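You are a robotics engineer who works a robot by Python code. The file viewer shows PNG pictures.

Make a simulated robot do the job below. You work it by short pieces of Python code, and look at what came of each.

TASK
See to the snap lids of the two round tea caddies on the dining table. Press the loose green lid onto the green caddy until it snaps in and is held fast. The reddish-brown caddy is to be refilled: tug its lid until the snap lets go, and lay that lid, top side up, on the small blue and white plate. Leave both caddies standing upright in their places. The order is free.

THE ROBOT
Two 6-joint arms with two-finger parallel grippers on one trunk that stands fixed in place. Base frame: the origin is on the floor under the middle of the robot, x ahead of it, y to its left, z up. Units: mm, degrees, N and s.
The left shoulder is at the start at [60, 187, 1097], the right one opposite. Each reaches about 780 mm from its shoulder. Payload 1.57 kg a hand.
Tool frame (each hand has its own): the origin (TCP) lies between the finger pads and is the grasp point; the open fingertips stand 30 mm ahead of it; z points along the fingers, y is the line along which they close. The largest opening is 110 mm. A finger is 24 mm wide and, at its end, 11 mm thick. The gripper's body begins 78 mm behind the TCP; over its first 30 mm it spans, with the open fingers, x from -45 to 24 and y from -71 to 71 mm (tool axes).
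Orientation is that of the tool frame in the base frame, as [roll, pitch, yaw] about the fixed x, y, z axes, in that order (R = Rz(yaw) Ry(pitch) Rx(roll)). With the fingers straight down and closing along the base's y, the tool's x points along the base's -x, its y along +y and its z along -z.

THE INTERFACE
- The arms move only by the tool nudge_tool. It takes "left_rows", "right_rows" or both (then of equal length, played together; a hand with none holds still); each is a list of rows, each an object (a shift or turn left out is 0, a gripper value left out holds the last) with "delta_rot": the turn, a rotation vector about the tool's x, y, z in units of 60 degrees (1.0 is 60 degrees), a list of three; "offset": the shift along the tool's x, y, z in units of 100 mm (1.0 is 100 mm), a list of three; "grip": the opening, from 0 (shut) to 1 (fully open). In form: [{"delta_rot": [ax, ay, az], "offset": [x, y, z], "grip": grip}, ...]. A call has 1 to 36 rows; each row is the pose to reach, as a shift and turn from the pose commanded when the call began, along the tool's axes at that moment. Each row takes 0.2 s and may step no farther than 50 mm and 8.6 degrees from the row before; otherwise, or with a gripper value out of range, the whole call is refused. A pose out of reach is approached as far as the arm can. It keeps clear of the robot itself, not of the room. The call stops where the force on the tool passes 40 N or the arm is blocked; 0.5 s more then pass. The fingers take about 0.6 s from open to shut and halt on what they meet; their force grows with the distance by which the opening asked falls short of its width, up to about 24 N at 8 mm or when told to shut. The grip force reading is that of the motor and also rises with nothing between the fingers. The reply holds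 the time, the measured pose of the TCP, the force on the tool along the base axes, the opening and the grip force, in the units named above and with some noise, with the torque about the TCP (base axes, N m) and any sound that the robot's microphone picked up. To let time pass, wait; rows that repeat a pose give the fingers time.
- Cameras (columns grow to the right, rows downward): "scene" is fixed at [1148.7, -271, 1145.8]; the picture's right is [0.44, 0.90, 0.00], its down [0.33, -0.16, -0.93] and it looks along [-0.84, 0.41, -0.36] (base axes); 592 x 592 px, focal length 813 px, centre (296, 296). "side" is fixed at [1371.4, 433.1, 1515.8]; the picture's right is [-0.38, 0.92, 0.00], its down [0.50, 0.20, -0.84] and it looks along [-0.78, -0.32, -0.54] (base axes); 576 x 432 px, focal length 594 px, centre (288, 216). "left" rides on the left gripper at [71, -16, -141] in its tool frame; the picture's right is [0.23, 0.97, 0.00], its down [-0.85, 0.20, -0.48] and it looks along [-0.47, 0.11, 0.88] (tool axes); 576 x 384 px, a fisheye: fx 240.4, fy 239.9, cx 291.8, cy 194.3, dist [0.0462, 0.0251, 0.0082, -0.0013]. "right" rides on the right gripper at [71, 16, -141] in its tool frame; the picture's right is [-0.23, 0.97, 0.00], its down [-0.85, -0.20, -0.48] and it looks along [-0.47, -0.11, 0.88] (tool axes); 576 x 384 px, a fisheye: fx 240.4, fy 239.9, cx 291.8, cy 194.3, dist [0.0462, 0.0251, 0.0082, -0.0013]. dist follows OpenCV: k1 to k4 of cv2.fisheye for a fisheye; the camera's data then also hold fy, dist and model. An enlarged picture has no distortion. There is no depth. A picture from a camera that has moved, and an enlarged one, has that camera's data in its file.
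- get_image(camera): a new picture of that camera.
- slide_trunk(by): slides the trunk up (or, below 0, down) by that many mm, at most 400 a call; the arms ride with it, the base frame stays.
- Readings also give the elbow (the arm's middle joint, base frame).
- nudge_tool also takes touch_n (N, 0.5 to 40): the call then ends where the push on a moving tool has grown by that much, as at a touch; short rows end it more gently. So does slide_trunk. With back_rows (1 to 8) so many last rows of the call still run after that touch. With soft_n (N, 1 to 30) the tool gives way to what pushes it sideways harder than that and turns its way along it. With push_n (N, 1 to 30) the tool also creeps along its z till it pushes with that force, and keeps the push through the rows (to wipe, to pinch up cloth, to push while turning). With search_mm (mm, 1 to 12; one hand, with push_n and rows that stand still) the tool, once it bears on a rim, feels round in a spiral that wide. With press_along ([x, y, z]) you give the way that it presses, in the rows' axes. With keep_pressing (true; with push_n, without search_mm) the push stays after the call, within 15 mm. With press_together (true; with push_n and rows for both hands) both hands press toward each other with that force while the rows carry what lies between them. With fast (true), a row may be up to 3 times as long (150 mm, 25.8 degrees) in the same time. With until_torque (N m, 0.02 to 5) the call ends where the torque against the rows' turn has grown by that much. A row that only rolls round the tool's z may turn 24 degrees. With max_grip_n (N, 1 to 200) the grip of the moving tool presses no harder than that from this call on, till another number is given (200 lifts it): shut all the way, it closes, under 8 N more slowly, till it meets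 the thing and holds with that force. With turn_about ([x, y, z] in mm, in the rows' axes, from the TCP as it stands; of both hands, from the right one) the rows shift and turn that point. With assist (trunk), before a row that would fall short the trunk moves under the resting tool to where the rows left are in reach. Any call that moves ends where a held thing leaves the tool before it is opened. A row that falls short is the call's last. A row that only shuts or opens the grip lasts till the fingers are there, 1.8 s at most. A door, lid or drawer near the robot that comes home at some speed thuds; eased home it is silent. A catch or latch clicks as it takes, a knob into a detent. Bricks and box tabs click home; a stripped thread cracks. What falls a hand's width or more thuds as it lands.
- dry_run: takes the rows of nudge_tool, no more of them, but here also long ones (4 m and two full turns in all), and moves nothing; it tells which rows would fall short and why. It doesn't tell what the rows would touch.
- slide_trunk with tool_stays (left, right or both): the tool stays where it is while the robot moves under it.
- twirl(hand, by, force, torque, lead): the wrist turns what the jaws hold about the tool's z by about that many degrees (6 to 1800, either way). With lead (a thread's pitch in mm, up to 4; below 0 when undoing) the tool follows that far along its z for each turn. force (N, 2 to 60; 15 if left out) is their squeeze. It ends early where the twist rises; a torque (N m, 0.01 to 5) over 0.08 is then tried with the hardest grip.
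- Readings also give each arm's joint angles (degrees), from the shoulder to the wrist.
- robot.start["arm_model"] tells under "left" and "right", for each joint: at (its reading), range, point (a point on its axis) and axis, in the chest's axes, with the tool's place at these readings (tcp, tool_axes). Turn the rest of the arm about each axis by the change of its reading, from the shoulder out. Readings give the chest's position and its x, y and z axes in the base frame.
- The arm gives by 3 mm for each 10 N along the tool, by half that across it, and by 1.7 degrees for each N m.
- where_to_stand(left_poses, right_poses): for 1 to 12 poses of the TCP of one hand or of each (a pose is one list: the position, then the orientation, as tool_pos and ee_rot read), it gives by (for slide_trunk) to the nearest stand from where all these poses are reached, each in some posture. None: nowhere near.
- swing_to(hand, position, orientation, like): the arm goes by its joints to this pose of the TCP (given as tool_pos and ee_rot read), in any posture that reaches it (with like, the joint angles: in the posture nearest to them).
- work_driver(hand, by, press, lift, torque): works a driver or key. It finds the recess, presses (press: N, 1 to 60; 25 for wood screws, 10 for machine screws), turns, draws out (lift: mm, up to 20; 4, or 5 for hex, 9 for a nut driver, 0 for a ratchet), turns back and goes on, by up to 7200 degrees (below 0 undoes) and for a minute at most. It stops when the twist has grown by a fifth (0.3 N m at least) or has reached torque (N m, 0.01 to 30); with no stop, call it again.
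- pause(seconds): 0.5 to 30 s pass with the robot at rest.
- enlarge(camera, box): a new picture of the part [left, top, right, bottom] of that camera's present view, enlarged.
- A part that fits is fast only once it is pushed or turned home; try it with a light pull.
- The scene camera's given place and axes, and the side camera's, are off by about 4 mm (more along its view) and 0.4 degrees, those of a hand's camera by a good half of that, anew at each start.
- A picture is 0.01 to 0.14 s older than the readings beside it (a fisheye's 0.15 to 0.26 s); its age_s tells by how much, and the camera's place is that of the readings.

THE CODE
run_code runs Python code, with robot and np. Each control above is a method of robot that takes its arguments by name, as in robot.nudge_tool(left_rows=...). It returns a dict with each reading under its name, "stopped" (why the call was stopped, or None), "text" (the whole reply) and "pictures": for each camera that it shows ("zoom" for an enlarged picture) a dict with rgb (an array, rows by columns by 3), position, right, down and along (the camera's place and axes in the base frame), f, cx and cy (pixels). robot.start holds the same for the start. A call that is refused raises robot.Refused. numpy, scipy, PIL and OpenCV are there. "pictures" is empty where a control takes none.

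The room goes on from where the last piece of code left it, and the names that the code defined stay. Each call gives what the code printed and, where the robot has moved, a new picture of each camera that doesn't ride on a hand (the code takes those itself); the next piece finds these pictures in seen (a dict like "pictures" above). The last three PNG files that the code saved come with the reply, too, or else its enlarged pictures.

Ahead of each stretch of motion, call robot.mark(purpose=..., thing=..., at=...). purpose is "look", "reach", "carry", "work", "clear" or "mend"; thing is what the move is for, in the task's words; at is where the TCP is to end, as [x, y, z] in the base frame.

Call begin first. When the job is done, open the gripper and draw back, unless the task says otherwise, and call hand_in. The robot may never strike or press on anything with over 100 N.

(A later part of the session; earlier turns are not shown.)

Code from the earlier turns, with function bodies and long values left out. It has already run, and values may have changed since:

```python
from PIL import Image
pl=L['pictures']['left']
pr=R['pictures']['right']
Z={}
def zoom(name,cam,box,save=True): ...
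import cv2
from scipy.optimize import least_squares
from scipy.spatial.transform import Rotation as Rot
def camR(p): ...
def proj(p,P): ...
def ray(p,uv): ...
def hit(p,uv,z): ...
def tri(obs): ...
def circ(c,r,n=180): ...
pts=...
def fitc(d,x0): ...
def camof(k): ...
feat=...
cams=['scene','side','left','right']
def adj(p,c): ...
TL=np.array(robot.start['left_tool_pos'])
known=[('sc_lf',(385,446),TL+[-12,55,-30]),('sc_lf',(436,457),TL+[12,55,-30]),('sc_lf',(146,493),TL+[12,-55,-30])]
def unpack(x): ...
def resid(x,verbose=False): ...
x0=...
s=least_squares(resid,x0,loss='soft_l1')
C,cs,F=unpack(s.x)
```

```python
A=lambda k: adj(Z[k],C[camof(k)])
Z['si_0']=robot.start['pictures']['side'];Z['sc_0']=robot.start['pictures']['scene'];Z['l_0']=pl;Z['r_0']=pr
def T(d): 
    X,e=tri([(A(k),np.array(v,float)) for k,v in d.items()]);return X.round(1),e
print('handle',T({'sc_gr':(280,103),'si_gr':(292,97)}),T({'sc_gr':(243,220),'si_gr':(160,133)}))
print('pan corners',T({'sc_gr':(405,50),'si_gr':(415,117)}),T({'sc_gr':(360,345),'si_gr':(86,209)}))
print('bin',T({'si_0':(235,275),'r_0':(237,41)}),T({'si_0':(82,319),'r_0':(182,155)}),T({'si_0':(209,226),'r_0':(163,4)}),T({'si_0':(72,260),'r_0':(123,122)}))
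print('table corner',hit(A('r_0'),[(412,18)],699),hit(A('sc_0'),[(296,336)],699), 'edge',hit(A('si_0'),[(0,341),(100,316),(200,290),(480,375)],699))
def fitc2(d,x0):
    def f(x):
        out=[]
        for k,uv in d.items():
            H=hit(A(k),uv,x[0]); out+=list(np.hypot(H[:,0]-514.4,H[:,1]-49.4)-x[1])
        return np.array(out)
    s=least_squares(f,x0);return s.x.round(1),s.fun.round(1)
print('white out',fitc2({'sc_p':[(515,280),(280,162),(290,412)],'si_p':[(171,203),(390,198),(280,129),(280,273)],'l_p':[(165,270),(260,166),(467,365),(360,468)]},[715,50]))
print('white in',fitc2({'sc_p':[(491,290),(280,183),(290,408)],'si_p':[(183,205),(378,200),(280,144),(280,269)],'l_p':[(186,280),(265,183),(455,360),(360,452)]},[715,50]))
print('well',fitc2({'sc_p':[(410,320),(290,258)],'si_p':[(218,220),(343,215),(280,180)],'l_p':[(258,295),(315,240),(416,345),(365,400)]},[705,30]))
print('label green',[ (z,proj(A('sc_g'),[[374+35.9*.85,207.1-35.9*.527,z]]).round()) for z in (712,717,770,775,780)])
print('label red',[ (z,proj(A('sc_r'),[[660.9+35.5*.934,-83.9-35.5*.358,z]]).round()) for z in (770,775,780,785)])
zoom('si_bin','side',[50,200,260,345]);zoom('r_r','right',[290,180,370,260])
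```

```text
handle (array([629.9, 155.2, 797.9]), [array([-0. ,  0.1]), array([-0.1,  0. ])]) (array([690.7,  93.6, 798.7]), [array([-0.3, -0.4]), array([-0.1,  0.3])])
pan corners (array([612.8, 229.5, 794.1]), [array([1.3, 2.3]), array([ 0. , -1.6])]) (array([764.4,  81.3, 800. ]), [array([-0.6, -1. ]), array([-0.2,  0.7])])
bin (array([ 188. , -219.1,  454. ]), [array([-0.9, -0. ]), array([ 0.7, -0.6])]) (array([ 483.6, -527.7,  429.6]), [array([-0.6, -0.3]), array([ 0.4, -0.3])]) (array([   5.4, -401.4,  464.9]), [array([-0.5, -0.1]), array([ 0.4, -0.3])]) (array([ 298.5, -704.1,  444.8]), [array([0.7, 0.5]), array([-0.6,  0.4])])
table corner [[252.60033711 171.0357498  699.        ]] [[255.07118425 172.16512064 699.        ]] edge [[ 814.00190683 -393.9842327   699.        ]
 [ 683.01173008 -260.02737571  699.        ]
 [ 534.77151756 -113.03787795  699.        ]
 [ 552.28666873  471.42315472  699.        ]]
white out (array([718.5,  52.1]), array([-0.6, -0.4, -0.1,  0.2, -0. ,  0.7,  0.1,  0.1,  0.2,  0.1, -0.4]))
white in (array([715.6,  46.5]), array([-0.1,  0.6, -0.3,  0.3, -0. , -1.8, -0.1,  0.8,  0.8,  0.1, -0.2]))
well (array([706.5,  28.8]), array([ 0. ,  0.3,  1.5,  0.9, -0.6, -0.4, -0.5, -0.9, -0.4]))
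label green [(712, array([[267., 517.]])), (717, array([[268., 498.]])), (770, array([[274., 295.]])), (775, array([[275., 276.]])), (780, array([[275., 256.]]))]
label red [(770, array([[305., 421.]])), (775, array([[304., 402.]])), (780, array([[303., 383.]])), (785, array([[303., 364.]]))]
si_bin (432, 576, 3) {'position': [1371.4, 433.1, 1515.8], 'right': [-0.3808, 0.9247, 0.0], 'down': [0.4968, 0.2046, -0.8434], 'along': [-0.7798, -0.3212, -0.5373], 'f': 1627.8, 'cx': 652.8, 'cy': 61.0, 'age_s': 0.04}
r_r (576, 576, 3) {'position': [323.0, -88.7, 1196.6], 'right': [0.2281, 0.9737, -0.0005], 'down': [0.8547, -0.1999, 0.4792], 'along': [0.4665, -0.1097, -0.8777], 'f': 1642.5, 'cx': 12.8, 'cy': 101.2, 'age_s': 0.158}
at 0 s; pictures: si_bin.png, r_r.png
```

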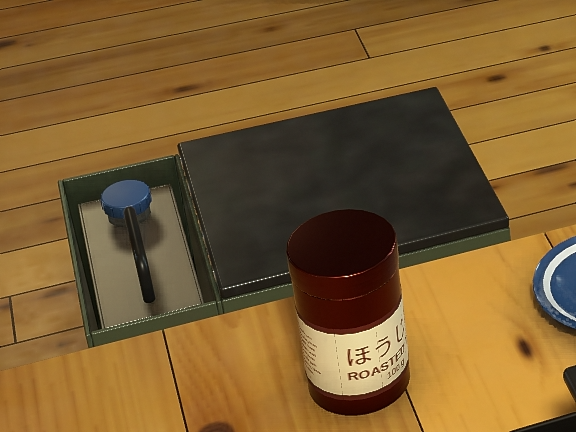

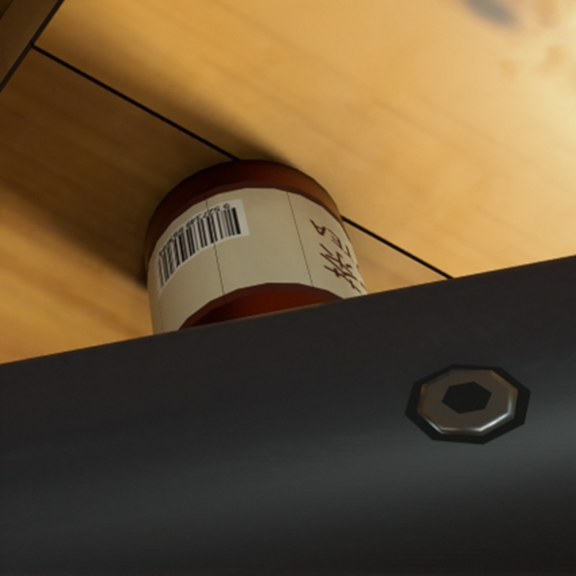

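```python
from scipy.spatial import cKDTree
from scipy.spatial.transform import Slerp
from scipy.interpolate import CubicSpline, PchipInterpolator
def ori(yaw,tilt):
    # tilt from straight down toward the heading yaw
    R0=np.diag([-1.,1,-1])
    return Rot.from_euler('z',yaw,degrees=True).as_matrix()@Rot.from_euler('y',-tilt,degrees=True).as_matrix()@R0
def eul(R): return Rot.from_matrix(R).as_euler('xyz',degrees=True)
def Rof(e): return Rot.from_euler('xyz',e,degrees=True).as_matrix()
AM=robot.start['arm_model']
def fk(h,q,chest=np.array([2,0.7,1097.1])):
    m=AM[h];R=np.eye(3);t=np.zeros(3);P=[]
    for i in range(7):
        p=np.array(m['point'][i]);a=np.array(m['axis'][i]);P.append(R@p+t+chest)
        if np.linalg.norm(a)<.5: continue
        Ri=Rot.from_rotvec(a/np.linalg.norm(a)*np.radians(q[i]-m['at'][i])).as_matrix()
        t=R@(p-Ri@p)+t;R=R@Ri
    return R@np.array(m['tcp'])+t+chest,R@np.array(m['tool_axes']).T,np.array(P)
def ik(h,p,R,q0,chest=np.array([2,0.7,1097.1])):
    idx=[0,1,3,4,5,6];rg=np.array(AM[h]['range'])[idx]
    def full(x): q=np.zeros(7);q[idx]=x;return q
    def f(x):
        a,b,_=fk(h,full(x),chest);return np.r_[a-p,200*Rot.from_matrix(b@R.T).as_rotvec()]
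    s=least_squares(f,np.clip(np.array(q0)[idx],rg[:,0]+.01,rg[:,1]-.01),bounds=(rg[:,0],rg[:,1]));return full(s.x),np.linalg.norm(s.fun)
def box(x,y,z,st=5):
    g=[np.linspace(a,b,max(2,int(abs(b-a)/st)+1)) for a,b in(x,y,z)];return np.stack(np.meshgrid(*g),-1).reshape(-1,3)
def hand(h,gap):
    g=gap/2;sy=-16 if h=='left' else 16
    parts={'f1':np.r_[box((-12,12),(g,g+11),(0,30),3),box((-12,12),(g,g+16),(-80,0),3)],
     'f2':np.r_[box((-12,12),(-g-11,-g),(0,30),3),box((-12,12),(-g-16,-g),(-80,0),3)],
     'body':box((-26,26),(-71,71),(-135,-78)),'box':box((-46,-20),(-18,18),(-120,-78)),
     'fl':box((-40,40),(-40,40),(-200,-135)),'wr':box((-45,45),(-45,45),(-290,-200),8),'cam':box((40,100),(sy-22,sy+22),(-180,-125))}
    return parts
def W(parts,p,R): return {k:v@R.T+p for k,v in parts.items()}
def mind(a,b):
    out=[]
    for k,v in a.items():
        t=cKDTree(v)
        for l,w in b.items(): out.append((round(t.query(w)[0].min(),1),k,l))
    return sorted(out)[:3]
RED=np.array([660.9,-83.9]);
def lid_tcp(cxy,zc,yaw,tilt,back=2.0):
    R=ori(yaw,tilt);hd=np.array([np.cos(np.radians(yaw)),np.sin(np.radians(yaw)),0])
    corner=np.r_[cxy,zc]-back*hd
    return corner-R@np.array([12,0,30.]),R
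for yl,tl in[(-24,36),(-20,38),(-24,40)]:
  pL,RL=lid_tcp(RED,813,yl,tl)
  q,e=ik('left',pL,RL,AM['left']['at']);print('left',yl,tl,pL.round(1),q.round(),round(e,1), ik('left',pL+[0,0,50],RL,q)[1].round(1))
  for yr,tr,zz in[(45,72,742),(35,72,742),(25,72,742),(45,78,740)]:
    RR=ori(yr,tr);pR=np.r_[RED,zz]-12*RR[:,2]
    q2,e=ik('right',pR,RR,[ -5,60,0,60,60,50,-40]);wr=W(hand('right',72),pR,RR);wl=W(hand('left',95),pL,RL)
    allr=np.concatenate(list(wr.values()));over=allr[allr[:,0]+allr[:,1]>415]
    print('   right',yr,tr,pR.round(),q2.round(),round(e,1),mind(wl,wr),'min z over table',over[:,2].min().round())
```

```text
left -24 36 [651.8 -79.9 844.3] [-24.  71.   0.  54.  -1.  19.   1.] 0.0 0.0
   right 45 72 [653. -92. 746.] [   9.   99.    0.   50.  113.   57. -150.] 0.0 [(np.float64(15.5), 'f2', 'box'), (np.float64(28.9), 'f2', 'body'), (np.float64(42.0), 'f2', 'f2')] min z over table 725.0
   right 35 72 [652. -90. 746.] [   5.   94.    0.   65.  133.   57. -164.] 0.0 [(np.float64(19.4), 'f2', 'box'), (np.float64(32.3), 'f2', 'body'), (np.float64(40.4), 'f2', 'f2')] min z over table 725.0
   right 25 72 [651. -89. 746.] [   0.   92.    0.   73.  151.   59. -172.] 2.0 [(np.float64(26.0), 'f2', 'box'), (np.float64(37.1), 'f2', 'body'), (np.float64(41.5), 'f2', 'f2')] min z over table 725.0
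   right 45 78 [653. -92. 742.] [  10.  106.    0.   41.  114.   61. -149.] 0.0 [(np.float64(25.0), 'f2', 'box'), (np.float64(39.7), 'f2', 'body'), (np.float64(50.8), 'f2', 'f2')] min z over table 725.0
left -20 38 [650.6 -80.1 844. ] [-26.  70.   0.  58. -14.  15.  18.] 0.0 0.0
   right 45 72 [653. -92. 746.] [   9.   99.    0.   50.  113.   57. -150.] 0.0 [(np.float64(16.5), 'f2', 'box'), (np.float64(30.1), 'f2', 'body'), (np.float64(41.0), 'f2', 'f2')] min z over table 725.0
   right 35 72 [652. -90. 746.] [   5.   94.    0.   65.  133.   57. -164.] 0.0 [(np.float64(21.4), 'f2', 'box'), (np.float64(34.0), 'f2', 'body'), (np.float64(40.6), 'f2', 'f2')] min z over table 725.0
   right 25 72 [651. -89. 746.] [   0.   92.    0.   73.  151.   59. -172.] 2.0 [(np.float64(28.3), 'f2', 'box'), (np.float64(39.4), 'f2', 'body'), (np.float64(42.3), 'f2', 'f2')] min z over table 725.0
   right 45 78 [653. -92. 742.] [  10.  106.    0.   41.  114.   61. -149.] 0.0 [(np.float64(26.7), 'f2', 'box'), (np.float64(40.8), 'f2', 'body'), (np.float64(50.0), 'f2', 'f2')] min z over table 725.0
left -24 40 [649.9 -79.  843.7] [-24.  69.   0.  62.  -2.   9.   2.] 0.0 0.0
   right 45 72 [653. -92. 746.] [   9.   99.    0.   50.  113.   57. -150.] 0.0 [(np.float64(15.4), 'f2', 'box'), (np.float64(28.9), 'f2', 'body'), (np.float64(42.0), 'f2', 'f2')] min z over table 725.0
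   right 35 72 [652. -90. 746.] [   5.   94.    0.   65.  133.   57. -164.] 0.0 [(np.float64(18.8), 'f2', 'box'), (np.float64(32.3), 'f2', 'body'), (np.float64(40.4), 'f2', 'f2')] min z over table 725.0
   right 25 72 [651. -89. 746.] [   0.   92.    0.   73.  151.   59. -172.] 2.0 [(np.float64(24.6), 'f2', 'box'), (np.float64(37.1), 'f2', 'body'), (np.float64(41.5), 'f2', 'f2')] min z over table 725.0
   right 45 78 [653. -92. 742.] [  10.  106.    0.   41.  114.   61. -149.] 0.0 [(np.float64(25.0), 'f2', 'box'), (np.float64(39.7), 'f2', 'body'), (np.float64(50.8), 'f2', 'f2')] min z over table 725.0
at 0 s; pictures: none, as the robot has not moved
```

```python
ST=dict(robot.start)
CMD={h:[np.array(ST[h+'_tool_pos']),Rof(ST[h+'_ee_rot']),110.] for h in('left','right')}
CMD['left'][1]=ori(0,0);CMD['right'][1]=ori(0,0)
def meas(h): return np.array(ST[h+'_tool_pos']),Rof(ST[h+'_ee_rot'])
def ease(n,a=0.3):
    # trapezoid speed with cosine ramps
    t=np.linspace(0,1,2001);v=np.where(t<a,.5-.5*np.cos(np.pi*t/a),np.where(t>1-a,.5-.5*np.cos(np.pi*(1-t)/a),1));s=np.cumsum(v);s/=s[-1]
    return np.interp(np.arange(1,n+1)/n,t,s)
def path(h,wps,n,us=None,a=0.25):
    # wps: list of (p,R,gap); smooth curve from the commanded pose
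    w=[tuple(CMD[h])]+list(wps);P=np.array([x[0] for x in w],float);R0=w[0][1]
    V=np.array([Rot.from_matrix(R0.T@x[1]).as_rotvec() for x in w]);G=np.array([x[2] for x in w],float)
    if us is None:
        d=np.maximum(np.linalg.norm(np.diff(P,axis=0),axis=1),np.linalg.norm(np.diff(V,axis=0),axis=1)*300)+1e-3;us=np.r_[0,np.cumsum(d)]/d.sum()
    s=ease(n,a);p=PchipInterpolator(us,P)(s);v=PchipInterpolator(us,V)(s);g=PchipInterpolator(us,G)(s)
    return [(p[i],R0@Rot.from_rotvec(v[i]).as_matrix(),g[i]) for i in range(n)]
def rows(h,tr,grip=True):
    p0,R0,_=CMD[h];out=[]
    for p,R,g in tr:
        r={'offset':(R0.T@(p-p0)/100).tolist(),'delta_rot':(np.degrees(Rot.from_matrix(R0.T@R).as_rotvec())/60).tolist()}
        if grip: r['grip']=float(np.clip(g/110,0,1))
        out.append(r)
    return out
def steps(h,tr):
    w=[tuple(CMD[h])]+tr
    return max(np.linalg.norm(b[0]-a[0]) for a,b in zip(w,w[1:])).round(1),np.degrees(max(Rot.from_matrix(a[1].T@b[1]).magnitude() for a,b in zip(w,w[1:]))).round(1)
def go(left=None,right=None,grip=True,show=True,**kw):
    global ST
    a={}
    if left: a['left_rows']=rows('left',left,grip)
    if right: a['right_rows']=rows('right',right,grip)
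    r=robot.nudge_tool(**a,**kw);ST=r
    for h,tr in(('left',left),('right',right)):
        if tr:
            if r['stopped']: CMD[h]=[*meas(h),tr[-1][2]]
            else: CMD[h]=[np.array(tr[-1][0],float),tr[-1][1],tr[-1][2]]
    if show: print(r['text'])
    return r
YL,TLt=-22,37
pL,RL=lid_tcp(RED,812.5,YL,TLt)
RR=ori(42,77);pR=np.r_[RED,743]-12*RR[:,2]
preL=pL-45*RL[:,2]+[0,0,8];preR=pR-70*RR[:,2]
print(pL,preL,pR,preR)
trR=path('right',[(np.array([500,-170,900.]),ori(24,44),110),(preR,RR,110)],18)
trL=path('left',[(np.array([545,130,945.]),ori(-12,19),105),(preL,RL,96)],18)
print(steps('left',trL),steps('right',trR))
qL=AM['left']['at'];qR=AM['right']['at']
for (a,Ra,ga),(b,Rb,gb) in zip(trL,trR):
    qL,e1=ik('left',a,Ra,qL);qR,e2=ik('right',b,Rb,qR)
    wl=W(hand('left',ga),a,Ra);wr=W(hand('right',gb),b,Rb);allr=np.concatenate(list(wr.values()));over=allr[allr[:,0]+allr[:,1]>410]
    alll=np.concatenate(list(wl.values()))
    print(qL.round(),round(e1,1),qR.round(),round(e2,1),mind(wl,wr)[0],over[:,2].min().round() if len(over) else None,alll[:,2].min().round())
print(robot.dry_run(left_rows=rows('left',trL+[(pL,RL,96)]),right_rows=rows('right',trR+[(pR,RR,110)]))['text'])
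```

```text
[651.19162051 -79.97756008 843.68084558] [626.08192773 -69.83258567 887.61944353] [652.21082314 -91.72376999 745.69941265] [ 601.52395812 -137.36242825  761.44598646]
(np.float64(31.7), np.float64(3.6)) (np.float64(30.8), np.float64(6.6))
[ 17.  34.   0.  84.   0.  62. -17.] 0.0 [-14.  13.   0. 100.  -0.  66.  14.] 0.0 (np.float64(277.1), 'body', 'body') None 958.0
[ 16.  33.   0.  85.   0.  61. -17.] 0.0 [-13.  13.   0. 102.  -0.  64.  12.] 0.0 (np.float64(274.0), 'body', 'body') None 956.0
[ 14.  33.   0.  87.   1.  58. -16.] 0.0 [-12.  12.   0. 106.  -1.  57.   9.] 0.0 (np.float64(266.8), 'body', 'body') None 952.0
[ 11.  32.   0.  89.   2.  53. -16.] 0.0 [ -9.  11.   0. 112.  -1.  47.   4.] 0.0 (np.float64(256.0), 'body', 'body') None 946.0
[  7.  32.   0.  92.   3.  48. -15.] 0.0 [ -6.  11.   0. 118.   2.  35.  -4.] 0.0 (np.float64(242.8), 'f2', 'f1') None 939.0
[  4.  32.   0.  93.   3.  43. -13.] 0.0 [ -3.  13.   0. 124.  10.  22. -18.] 0.0 (np.float64(226.1), 'f2', 'f1') None 932.0
[  0.  33.   0.  94.   4.  39. -12.] 0.0 [  1.  16.   0. 128.  40.  12. -53.] 0.0 (np.float64(206.0), 'f2', 'f1') None 925.0
[ -3.  35.   0.  94.   4.  34. -11.] 0.0 [   4.   22.    0.  130.  101.   13. -121.] 0.0 (np.float64(184.4), 'f2', 'f1') None 918.0
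[-7. 37.  0. 94.  4. 30. -9.] 0.0 [   8.   28.    0.  131.  127.   23. -152.] 0.0 (np.float64(161.9), 'f2', 'f1') None 910.0
[-10.  39.   0.  92.   3.  26.  -7.] 0.0 [  10.   36.    0.  129.  134.   33. -165.] 0.0 (np.float64(138.4), 'f2', 'f1') None 903.0
[-13.  41.   0.  91.   2.  23.  -4.] 0.0 [  13.   45.    0.  126.  135.   43. -172.] 0.2 (np.float64(113.2), 'f2', 'f1') 859.0 895.0
[-16.  44.   0.  88.   1.  20.  -2.] 0.0 [  15.   54.    0.  119.  130.   50. -172.] 5.5 (np.float64(90.8), 'f2', 'f1') 826.0 887.0
[-19.  48.   0.  85.  -1.  17.   1.] 0.0 [  17.   63.    0.  110.  125.   56. -172.] 7.3 (np.float64(76.0), 'f2', 'f1') 804.0 879.0
[-21.  51.   0.  81.  -3.  15.   4.] 0.0 [  17.   73.    0.   99.  122.   62. -172.] 5.1 (np.float64(73.8), 'f2', 'f1') 782.0 871.0
[-23.  55.   0.  77.  -6.  14.   7.] 0.0 [  17.   83.    0.   88.  121.   67. -172.] 0.0 (np.float64(83.2), 'f2', 'f1') 763.0 864.0
[-25.  57.   0.  73.  -7.  13.  10.] 0.0 [  17.   89.    0.   78.  119.   69. -168.] 0.0 (np.float64(89.7), 'f2', 'box') 750.0 859.0
[-25.  58.   0.  72.  -8.  13.  11.] 0.0 [  17.   92.    0.   73.  118.   69. -167.] 0.0 (np.float64(86.8), 'f2', 'box') 744.0 857.0
[-25.  59.   0.  71.  -8.  13.  11.] 0.0 [  17.   93.    0.   72.  117.   70. -166.] 0.0 (np.float64(86.2), 'f2', 'box') 743.0 856.0
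right hand would fall short: row 12, 13, 14 (row 12: joint 6 at its end (1 is at the shoulder); short by 10.0 mm and 2.0 degrees; another posture of the arm reaches the last pose; with assist the robot looks for a place from which the rows are in reach)
at 0 s; pictures: scene, side
```

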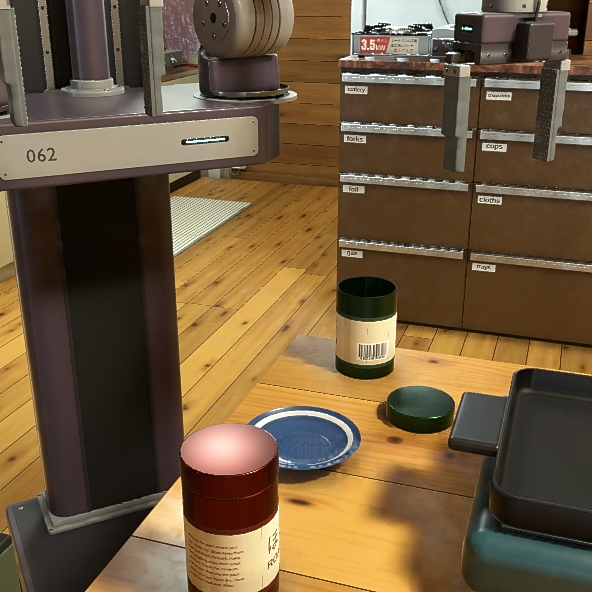

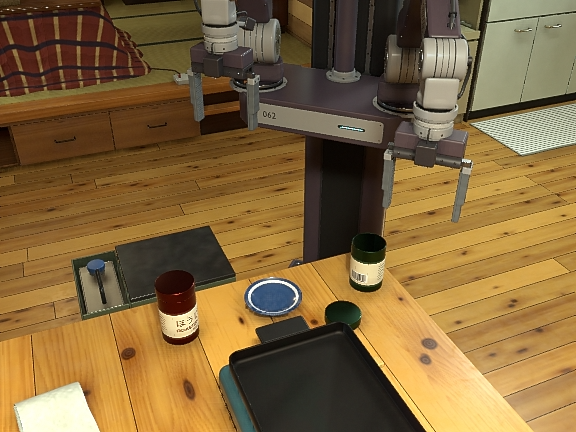

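```python
for dz in(-100,-130):
  ch=np.array([2,.7,1097.1+dz])
  for yr in (42,48):
    RR=ori(yr,77);pR=np.r_[RED,743]-12*RR[:,2];preR=pR-70*RR[:,2]
    q1,e=ik('right',preR,RR,[10,80,0,80,90,60,-140],ch);q2,e=ik('right',pR,RR,q1,ch)
    print(dz,yr,q1.round(),q2.round(),ik('left',pL,RL,AM['left']['at'],ch)[0].round())
ch=np.array([2,.7,997.1]);RR=ori(42,77);pR=np.r_[RED,743]-12*RR[:,2];preR=pR-70*RR[:,2]
q1,e=ik('right',preR,RR,[10,80,0,80,90,60,-140],ch);q0=np.array(AM['right']['at'])
for s in np.linspace(0,1,11):
    p,R,P=fk('right',q0+(q1-q0)*s,ch);print(round(s,1),p.round(),R[:,2].round(2),R[:,1].round(2))
```

```text
-100 42 [  17.   73.    0.   92.  117.   69. -166.] [   9.   80.    0.   76.  122.   63. -159.] [-25.  59.   0.  57.  -4.  27.   6.]
-100 48 [  19.   76.    0.   82.  107.   69. -158.] [  11.   83.    0.   68.  111.   63. -152.] [-25.  59.   0.  57.  -4.  27.   6.]
-130 42 [  17.   67.    0.   96.  117.   69. -165.] [   9.   74.    0.   81.  122.   62. -158.] [-25.  56.   0.  55.  -3.  32.   5.]
-130 48 [  19.   70.    0.   87.  106.   69. -157.] [  11.   77.    0.   73.  111.   63. -151.] [-25.  56.   0.  55.  -3.  32.   5.]
0.0 [ 392. -106.  957.] [ 0.  0. -1.] [-0.  1.  0.]
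0.1 [387. -79. 929.] [-0.12  0.17 -0.98] [-0.16  0.97  0.19]
0.2 [389. -52. 908.] [-0.19  0.35 -0.92] [-0.28  0.88  0.39]
0.3 [399. -29. 893.] [-0.22  0.52 -0.83] [-0.38  0.74  0.56]
0.4 [418. -12. 882.] [-0.19  0.67 -0.72] [-0.47  0.58  0.67]
0.5 [445.  -4. 871.] [-0.1  0.8 -0.6] [-0.57  0.45  0.69]
0.6 [478.  -6. 859.] [ 0.03  0.88 -0.48] [-0.67  0.37  0.64]
0.7 [515. -20. 844.] [ 0.2   0.91 -0.38] [-0.76  0.38  0.53]
0.8 [550. -48. 823.] [ 0.38  0.88 -0.3 ] [-0.8   0.47  0.37]
0.9 [580. -87. 796.] [ 0.56  0.79 -0.24] [-0.77  0.61  0.19]
1.0 [ 602. -137.  761.] [ 0.72  0.65 -0.22] [-0.67  0.74  0.  ]
at 0 s; pictures: none, as the robot has not moved
```

```python
RR=ori(50,76);pR=np.r_[RED,742]-12*RR[:,2];preR=pR-62*RR[:,2]
def trial(mid,Rm,n=20,v=False):
    tr=path('right',[(np.array(mid,float),Rm,110),(preR,RR,110)],n);q=np.array(AM['right']['at']);Q=[q];E=0
    for p,R,g in tr:
        q,e=ik('right',p,R,q);Q.append(q);E=max(E,e)
    Q=np.array(Q)
    if v: print(Q.round())
    return tr,(steps('right',tr),np.abs(np.diff(Q,axis=0)).max(0).round(),Q[:,5].min().round(),Q[:,6].min().round(),round(E,1))
for mid in([500,-150,900],[530,-140,915]):
  for y,t,ro in[(40,36,0),(45,34,0),(50,36,0),(55,36,-15),(65,36,-30)]:
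    print(mid,y,t,ro,trial(mid,ori(y,t)@Rot.from_euler('z',-ro,degrees=True).as_matrix())[1])
print(mind(W(hand('left',96),pL,RL),W(hand('right',72),pR,RR)))
```

```text
[500, -150, 900] 40 36 0 ((np.float64(27.8), np.float64(7.1)), array([ 3., 10.,  0., 13., 22.,  8., 27.]), np.float64(22.0), np.float64(-162.0), np.float64(0.0))
[500, -150, 900] 45 34 0 ((np.float64(28.0), np.float64(7.9)), array([ 3., 10.,  0., 12., 17.,  7., 22.]), np.float64(26.0), np.float64(-160.0), np.float64(0.0))
[500, -150, 900] 50 36 0 ((np.float64(30.5), np.float64(8.4)), array([ 3., 10.,  0., 12., 15.,  7., 20.]), np.float64(30.0), np.float64(-159.0), np.float64(0.0))
[500, -150, 900] 55 36 -15 ((np.float64(27.5), np.float64(7.2)), array([ 4.,  9.,  0., 11., 12.,  6., 17.]), np.float64(35.0), np.float64(-155.0), np.float64(0.0))
[500, -150, 900] 65 36 -30 ((np.float64(25.8), np.float64(7.3)), array([ 5.,  8.,  0.,  9.,  8.,  5., 15.]), np.float64(43.0), np.float64(-153.0), np.float64(0.0))
[530, -140, 915] 40 36 0 ((np.float64(27.2), np.float64(7.1)), array([ 3., 10.,  0., 12., 19.,  7., 24.]), np.float64(25.0), np.float64(-159.0), np.float64(0.0))
[530, -140, 915] 45 34 0 ((np.float64(27.4), np.float64(7.9)), array([ 3., 10.,  0., 11., 16.,  7., 19.]), np.float64(29.0), np.float64(-157.0), np.float64(0.0))
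[530, -140, 915] 50 36 0 ((np.float64(29.7), np.float64(8.4)), array([ 3., 10.,  0., 11., 13.,  7., 17.]), np.float64(33.0), np.float64(-156.0), np.float64(0.0))
[530, -140, 915] 55 36 -15 ((np.float64(26.9), np.float64(7.2)), array([ 3.,  9.,  0., 10., 11.,  6., 15.]), np.float64(38.0), np.float64(-154.0), np.float64(0.0))
[530, -140, 915] 65 36 -30 ((np.float64(26.7), np.float64(7.3)), array([ 4.,  8.,  0.,  8.,  9.,  5., 14.]), np.float64(45.0), np.float64(-153.0), np.float64(0.0))
[(np.float64(20.0), 'f2', 'box'), (np.float64(33.8), 'f2', 'body'), (np.float64(47.0), 'f2', 'f2')]
at 0 s; pictures: none, as the robot has not moved
```

```python
trR,info=trial([515,-150,905],ori(55,36)@Rot.from_euler('z',15,degrees=True).as_matrix(),20);print(info)
trL=path('left',[(np.array([535,150,950.]),ori(-11,17),105),(preL,RL,96)],20)
def cyl(c,r,z0,z1): return np.concatenate([circ([c[0],c[1],z],r,48) for z in np.arange(z0,z1+.1,4)]+[circ([c[0],c[1],z1],rr,36) for rr in np.arange(2,r,5)])
OBJ={'red':cyl(RED,36.6,700,824),'green':cyl([374,207.1],36,700,804),'plate':cyl([514.4,49.4],60,700,720)}
m=[]
for (a,Ra,ga),(b,Rb,gb) in zip(trL,trR):
    wl=W(hand('left',ga),a,Ra);wr=W(hand('right',gb),b,Rb);allr=np.concatenate(list(wr.values()));over=allr[allr[:,0]+allr[:,1]>410]
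    m.append((mind(wl,wr)[0][0],mind(OBJ,wr)[0][0],mind(OBJ,wl)[0][0],over[:,2].min() if len(over) else 999))
m=np.array(m);print(m.min(0))
d=robot.dry_run(left_rows=rows('left',trL+[(pL,RL,96)]),right_rows=rows('right',trR+[(pR,RR,110)]));print(d['text'])
if 'fall short' not in d['text'] and m[:,:3].min()>15 and m[:,3].min()>715:
    robot.mark(purpose='reach',thing='reddish-brown caddy and its lid',at=pL.tolist())
    go(trL,trR)
    for h in('left','right'):
        p=robot.get_image(camera=h)['pictures'][h];Z[h[0]+'_1']=p;Image.fromarray(p['rgb']).resize((1152,768),Image.LANCZOS).save(h+'.png')
```

```text
((np.float64(26.7), np.float64(7.2)), array([ 4.,  9.,  0., 10., 11.,  6., 16.]), np.float64(36.0), np.float64(-154.0), np.float64(0.0))
[ 68.5         31.3         37.9        741.00101469]
every row is in reach
t: 5.2
left_tool_pos: [626.3, -67.8, 888.5]
left_ee_rot: [180.0, 37.0, 158.1]
left_wrist_force: [0.3, -0.1, 0.4]
left_wrist_torque: [0.02, -0.01, 0.02]
left_finger_gap: 96.8
left_grip_force: 0.0
left_joint angles: [-25.1, 57.6, 0.0, 72.9, -9.0, 12.6, 11.4]
left_elbow: [296.8, 77.3, 1218.7]
right_tool_pos: [614.1, -139.2, 759.2]
right_ee_rot: [179.4, 75.7, -130.8]
right_wrist_force: [0.4, 0.2, 0.4]
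right_wrist_torque: [0.0, 0.0, 0.01]
right_finger_gap: 110.0
right_grip_force: 0.0
right_joint angles: [18.1, 96.3, 0.0, 57.7, 103.8, 67.6, -153.9]
right_elbow: [324.9, -276.1, 1030.7]
left joints allow a turn about the tool's z of: [180.0, -160.0]
right joints allow a turn about the tool's z of: [320.0, -20.0]
trunk travel left (down, up): [-625.0, 365.0]
chest position: [3.0, -1.8, 1097.0]
chest axes: [[1.0, 0.0, -0.0021], [0.0, 1.0, 0.0009], [0.0021, -0.0009, 1.0]]
at 5 s; pictures: scene, side, left.png, right.png
```

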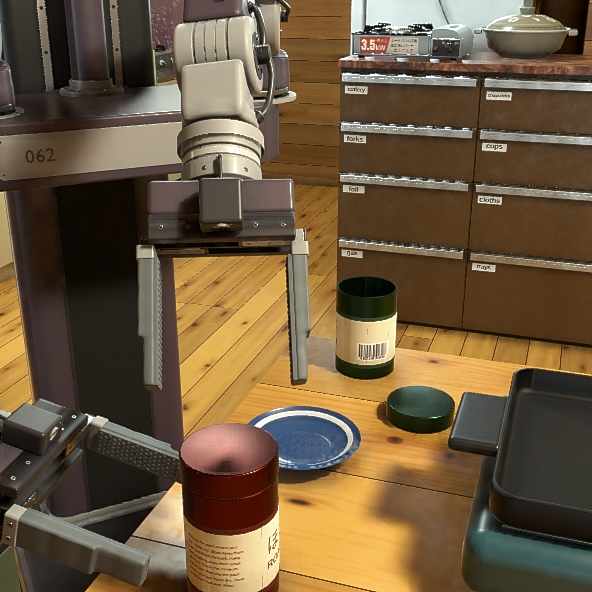

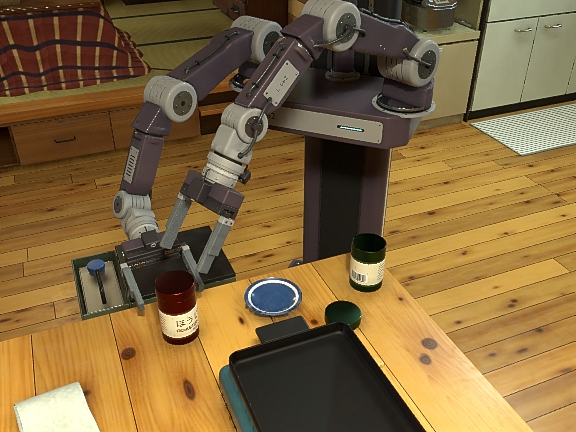

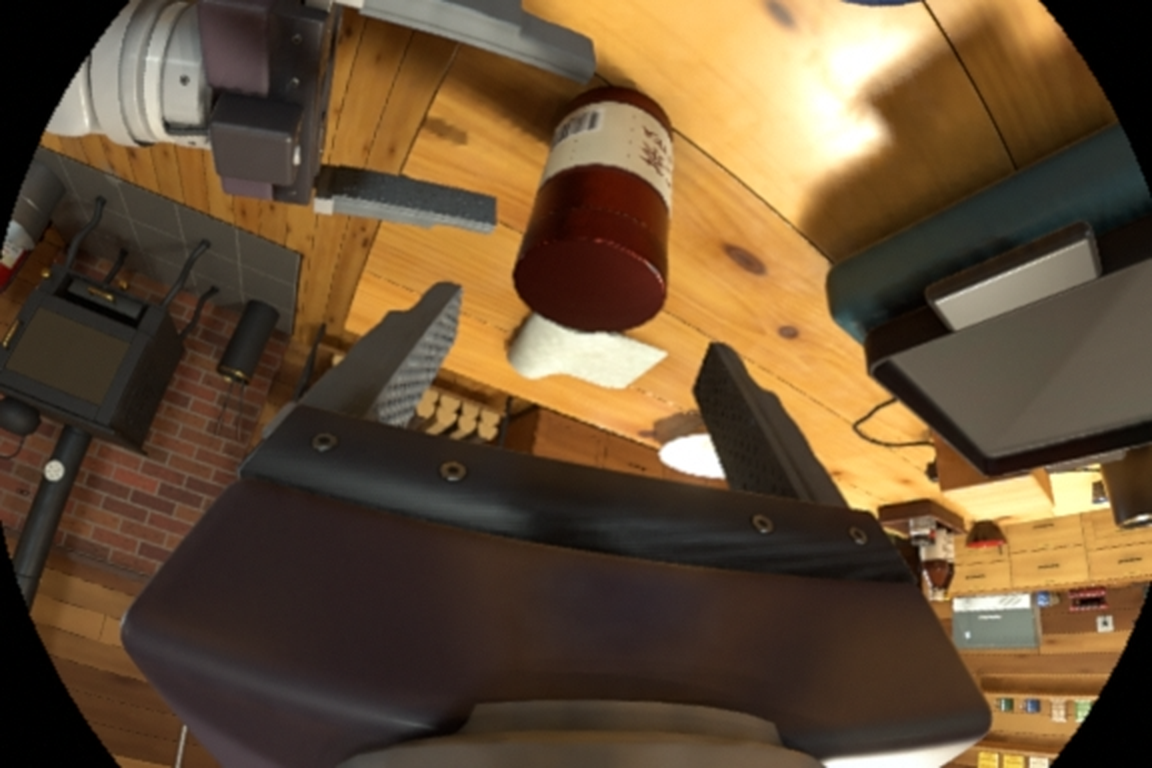

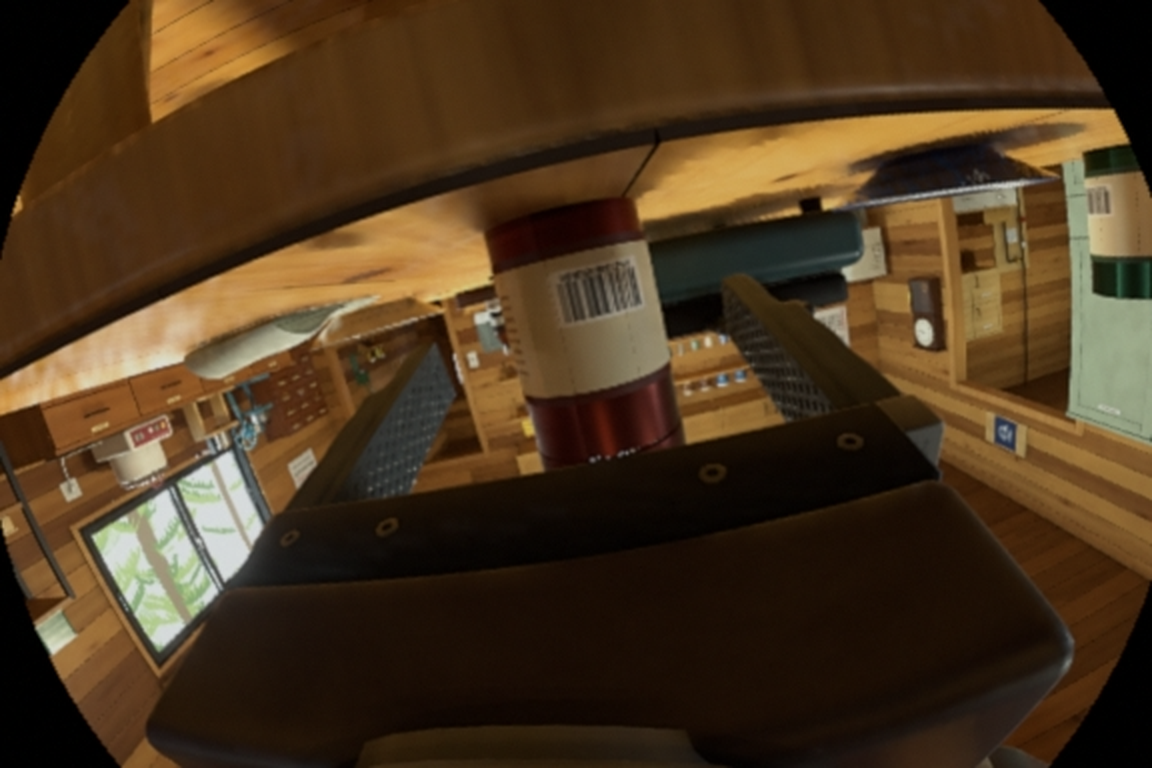

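```python
def tips(h,gap=None):
    p,R=meas(h);g=(gap or ST[h+'_finger_gap'])/2
    segs=[]
    for s in(1,-1):
        c=np.array([[12,s*g,-20],[12,s*g,30],[-12,s*g,30],[-12,s*g,-20]],float);segs.append(c@R.T+p)
        c=np.array([[12,s*g,30],[12,s*(g+11),30],[-12,s*(g+11),30],[-12,s*g,30]],float);segs.append(c@R.T+p)
    return segs
def overlay(name,circles=(),segs=(),cam=None,gain=1.0,sc=2):
    p=cam or Z[name];im=cv2.resize(np.clip(255*(p['rgb']/255.)**(1/gain),0,255).astype(np.uint8),None,fx=sc,fy=sc,interpolation=cv2.INTER_CUBIC)
    for c in circles:
        for u in proj(p,circ(c,c[3],72)): cv2.circle(im,tuple(int(round(v)) for v in u*sc),1,(0,255,255),-1)
    for s in segs:
        cv2.polylines(im,[np.round(proj(p,s)*sc).astype(np.int32)],False,(255,0,255),1)
    Image.fromarray(im).save(name+'.png')
zoom('l_r2','left',[200,30,380,210],False);zoom('r_r2','right',[195,80,395,250],False);zoom('sc_r2','scene',[100,350,342,592],False)
rc=[cs['r_top'],cs['r_seam'],cs['r_bot']]
overlay('l_r2',rc,tips('left')+tips('right'),gain=1.4);overlay('r_r2',rc,tips('right'),gain=1.4);overlay('sc_r2',rc,tips('left')+tips('right'),cam=A('sc_r2'))
print(CMD['left'][0],CMD['right'][0],eul(CMD['right'][1]))
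```

```text
l_r2 (576, 576, 3) {'position': [489.0, -31.0, 959.5], 'right': [0.1943, 0.9717, -0.1348], 'down': [0.4408, 0.0363, 0.8969], 'along': [0.8763, -0.2336, -0.4212], 'f': 639.9, 'cx': 294.1, 'cy': 529.9, 'age_s': 0.213}
r_r2 (576, 576, 3) {'position': [499.9, -244.8, 726.4], 'right': [-0.7064, 0.672, 0.2226], 'down': [-0.0077, -0.3217, 0.9467], 'along': [0.7078, 0.667, 0.2325], 'f': 614.7, 'cx': 277.7, 'cy': 376.9, 'age_s': 0.182}
sc_r2 (592, 592, 3) {'position': [1148.7, -271.0, 1145.8], 'right': [0.4434, 0.8963, 0.0], 'down': [0.3251, -0.1608, -0.9319], 'along': [-0.8353, 0.4132, -0.3627], 'f': 1989.4, 'cx': 479.5, 'cy': -132.1, 'age_s': 0.102}
[626.08192773 -69.83258567 887.61944353] [ 614.74663878 -138.90343405  759.90222027] [ 180.   76. -130.]
at 5 s; pictures: l_r2.png, r_r2.png, sc_r2.png
```

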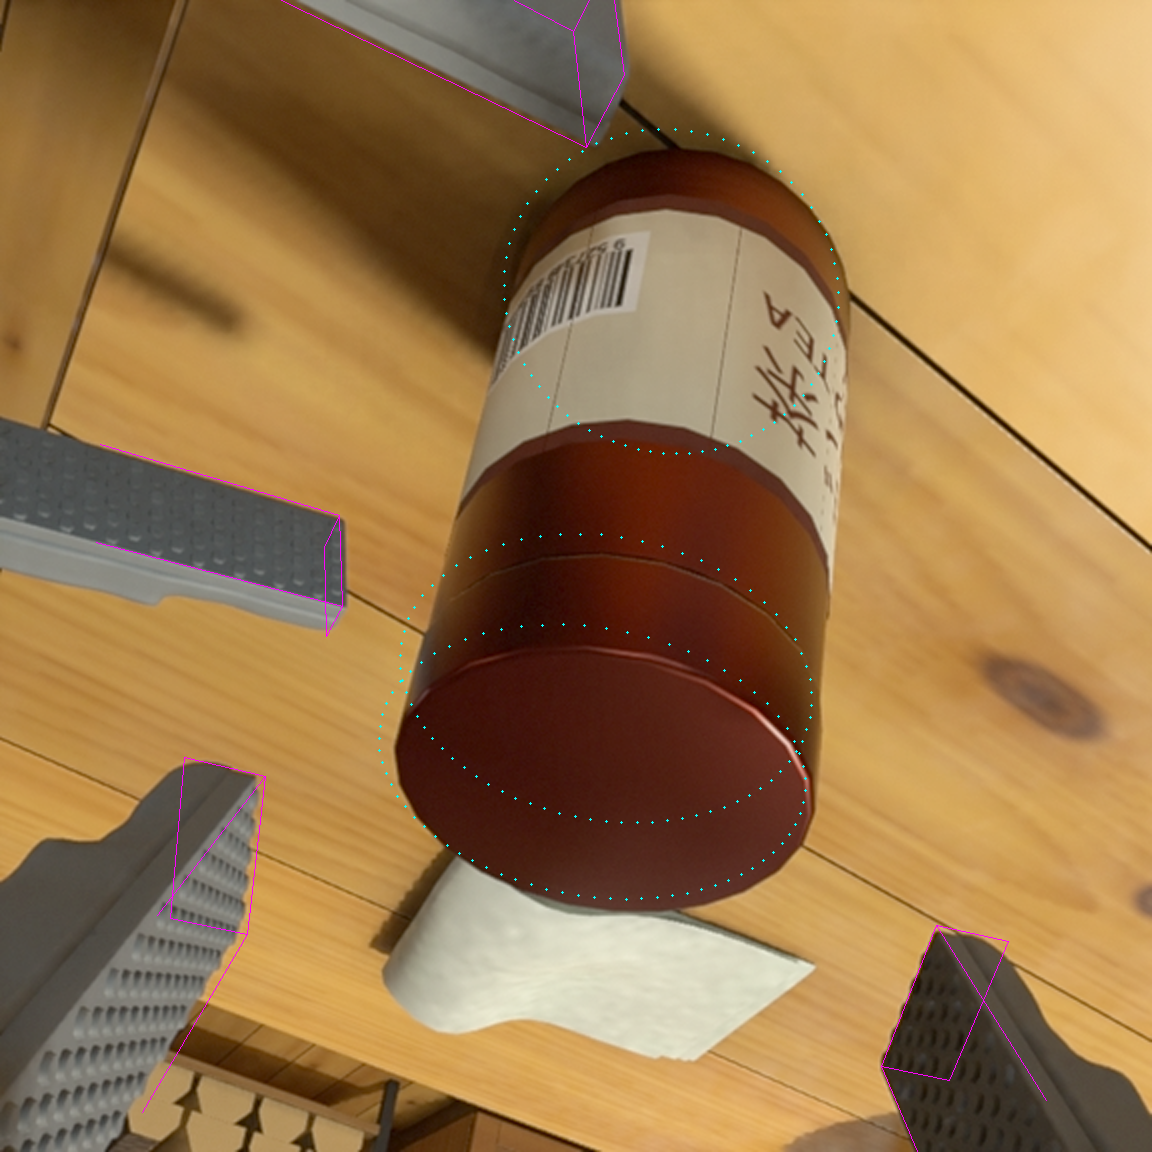

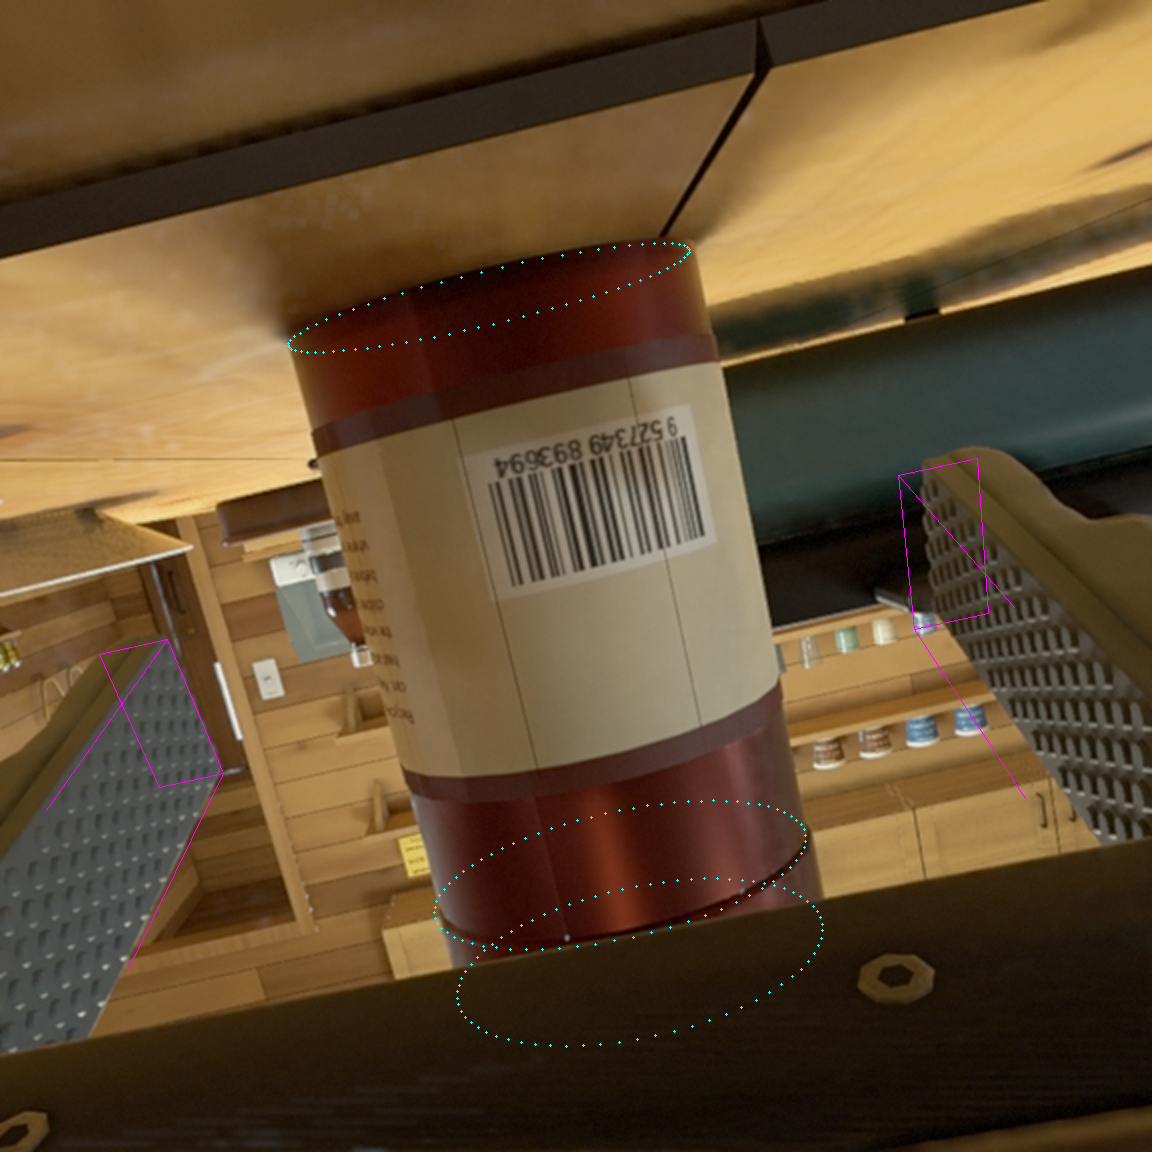

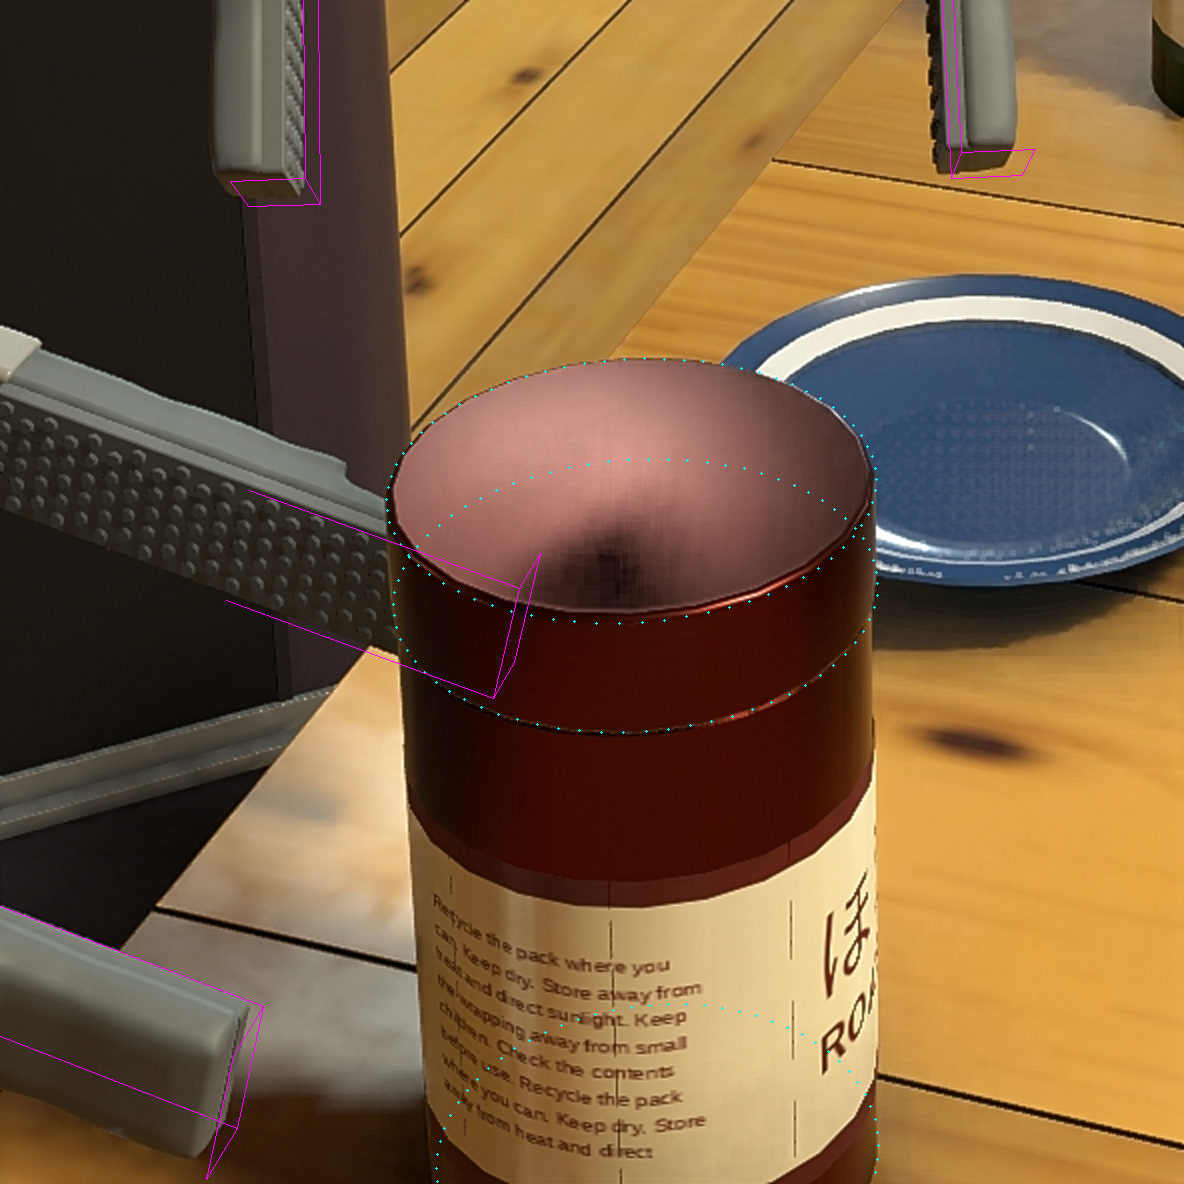

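```python
POSE={}
for k in Z:
    if camof(k) in('left','right'):
        h=camof(k);POSE[k]=meas(h) if k in('l_r2','r_r2','l_1','r_1') else (np.array(robot.start[h+'_tool_pos']),Rof(robot.start[h+'_ee_rot']))
h2=lambda L:[(a/2,b/2) for a,b in L]
pts['r_top']['l_r2']=h2([(395,750),(580,645),(815,800),(640,912),(450,675),(740,693),(470,866),(770,878)])
pts['r_seam']['l_r2']=h2([(590,553),(480,580),(720,580)])
pts['r_bot']['l_r2']=h2([(690,149),(570,185),(800,197)])
pts['r_seam']['r_r2']=h2([(441,915),(640,931),(740,899),(810,840)])
pts['r_bot']['r_r2']=h2([(289,342),(490,265),(696,245)])
def tp(h,v): p,R=meas(h);return p+R@np.array(v,float)
gl_=ST['left_finger_gap']/2
known=[('sc_lf',(385,446),TL+[-11.5,55,-29.5]),('sc_lf',(436,457),TL+[11.5,55,-29.5]),('sc_lf',(146,493),TL+[11.5,-55,-29.5]),
('sc_r2',(258/2,187/2),tp('left',[0,-gl_-5.5,30])),('sc_r2',(972/2,160/2),tp('left',[0,gl_+5.5,30])),
('sc_r2',(248/2,1003/2),tp('right',[-11.5,-55,29.5])),
('l_r2',(258/2,776/2),tp('left',[11.5,-gl_,29.5])),('l_r2',(940/2,930/2),tp('left',[11.5,gl_,29.5])),('l_r2',(883/2,1065/2),tp('left',[-11.5,gl_,29.5])),
('l_r2',(342/2,521/2),tp('right',[11.5,-55,29.5])),('l_r2',(345/2,605/2),tp('right',[-11.5,-55,29.5])),
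('r_r2',(170/2,640/2),tp('right',[11.5,-55,29.5])),('r_r2',(225/2,775/2),tp('right',[-11.5,-55,29.5])),('r_r2',(920/2,464/2),tp('right',[11.5,55,29.5]))]
def adjk(k,C):
    c=C[camof(k)].copy()
    if k in POSE: R=POSE[k][1];c=np.r_[R@c[:3],R@c[3:]]
    return adj(Z[k],c)
def cdist(p,uv,c):
    U=proj(p,circ(c,c[3],720));uv=np.array(uv,float);out=[];cen=U.mean(0);D=np.linalg.norm(np.array(c[:3])-p['position'])
    for u in uv:
        i=np.argmin(((U-u)**2).sum(1));t=U[(i+1)%720]-U[i-1];n=np.array([t[1],-t[0]]);n/=np.linalg.norm(n)
        if n@(U[i]-cen)<0:n=-n
        dd=(np.array(c[:3])-p['position'])@p['along']
        out.append(n@(u-U[i])*dd/p['f'])
    return np.array(out)
def resid(x,verbose=False):
    C,cs,F=unpack(x);out=[]
    for c in cams:
        s=(4,.4) if c in('scene','side') else (2.3,.23)
        out+=list(C[c][:3]/s[0]*1.5)+list(C[c][3:]/s[1]*1.5)
    for k,d in pts.items():
        for a,uv in d.items():
            e=cdist(adjk(a,C),uv,cs[k]);out+=list(e/0.6)
            if verbose and k[0]=='r': print(k,a,e.round(1))
    for k,d in feat.items():
        for a,uv in d.items():
            H=hit(adjk(a,C),uv,F[k][2])[0]; out+=list((H-F[k])[:2]/1.0)
    for a,uv,P in known:
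        p=adjk(a,C);e=(proj(p,P)[0]-uv)*((P-p['position'])@p['along'])/p['f'];out+=list(e/0.7)
        if verbose: print(a,e.round(1))
    return np.array(out)
s=least_squares(resid,s.x if len(getattr(s,'x',[]))==len(x0) else x0,loss='soft_l1',max_nfev=25,diff_step=None);XB=s.x;C,cs,F=unpack(s.x);resid(s.x,True)
print({k:np.round(v,2) for k,v in C.items()});print({k:np.round(v,1) for k,v in cs.items()})
A=lambda k:adjk(k,C)
```

```text
r_top sc_r [ 0.2  0.   0.   0.1  0.2 -0.6  0.1  0.9]
r_top si_r [-0.2  0.  -0.   0.2]
r_top l_r [-0.2  0.3 -0.3 -0.7  0.5  0.2]
r_top l_r2 [-0.  -0.1  0.   0.2 -0.5 -0.2  0.4  0.3]
r_seam sc_r [ 0.2 -0.3  0.1]
r_seam si_r [ 0.2  0.1 -0.2]
r_seam l_r [ 0.4 -0.6 -0.2]
r_seam l_r2 [-0.  -0.2  0.4]
r_seam r_r2 [-0.3 -0.2  0.1  0.2]
r_bot si_r [-0.5 -0.6  0.1]
r_bot l_r [-0.1 -0.3  0.2]
r_bot l_r2 [-0.1  0.3  0. ]
r_bot r_r2 [0.3 0.6 0.2]
sc_lf [-0.  -0.9]
sc_lf [-0.3 -0.1]
sc_lf [ 1.  -0.4]
sc_r2 [0.9 0.4]
sc_r2 [0.9 0.6]
sc_r2 [-0.7 -0.2]
l_r2 [1.5 0.5]
l_r2 [-0.4  0.5]
l_r2 [-0.   0.5]
l_r2 [-0.3 -1.3]
l_r2 [-0.6 -0.5]
r_r2 [ 0.1 -0.7]
r_r2 [ 0.  -1.2]
r_r2 [-0.2  0.4]
{'scene': array([-1.04,  7.24,  0.45, -0.2 , -0.04,  0.26]), 'side': array([ 1.52,  1.34,  1.1 ,  0.22, -0.09,  0.1 ]), 'left': array([ 0.34, -1.37, -0.4 , -0.07, -0.05, -0.51]), 'right': array([-2.36, -2.7 ,  2.58, -0.18,  0.1 ,  0.02])}
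{'g_top': array([375.1, 206.3, 804.8,  35.7]), 'g_bot': array([375.1, 206.3, 700.2,  35.7]), 'gl_top': array([508.5, 197.6, 719.1,  36.4]), 'gl_bot': array([508.5, 197.6, 700.2,  36.4]), 'r_top': array([663.6, -82.5, 824.6,  36.4]), 'r_seam': array([663.6, -82.5, 806. ,  36.4]), 'r_bot': array([663.6, -82.5, 700.2,  35.8]), 'p_rim': array([516.3,  49.6, 720.4,  59.6])}
at 5 s; pictures: none, as the robot has not moved
```

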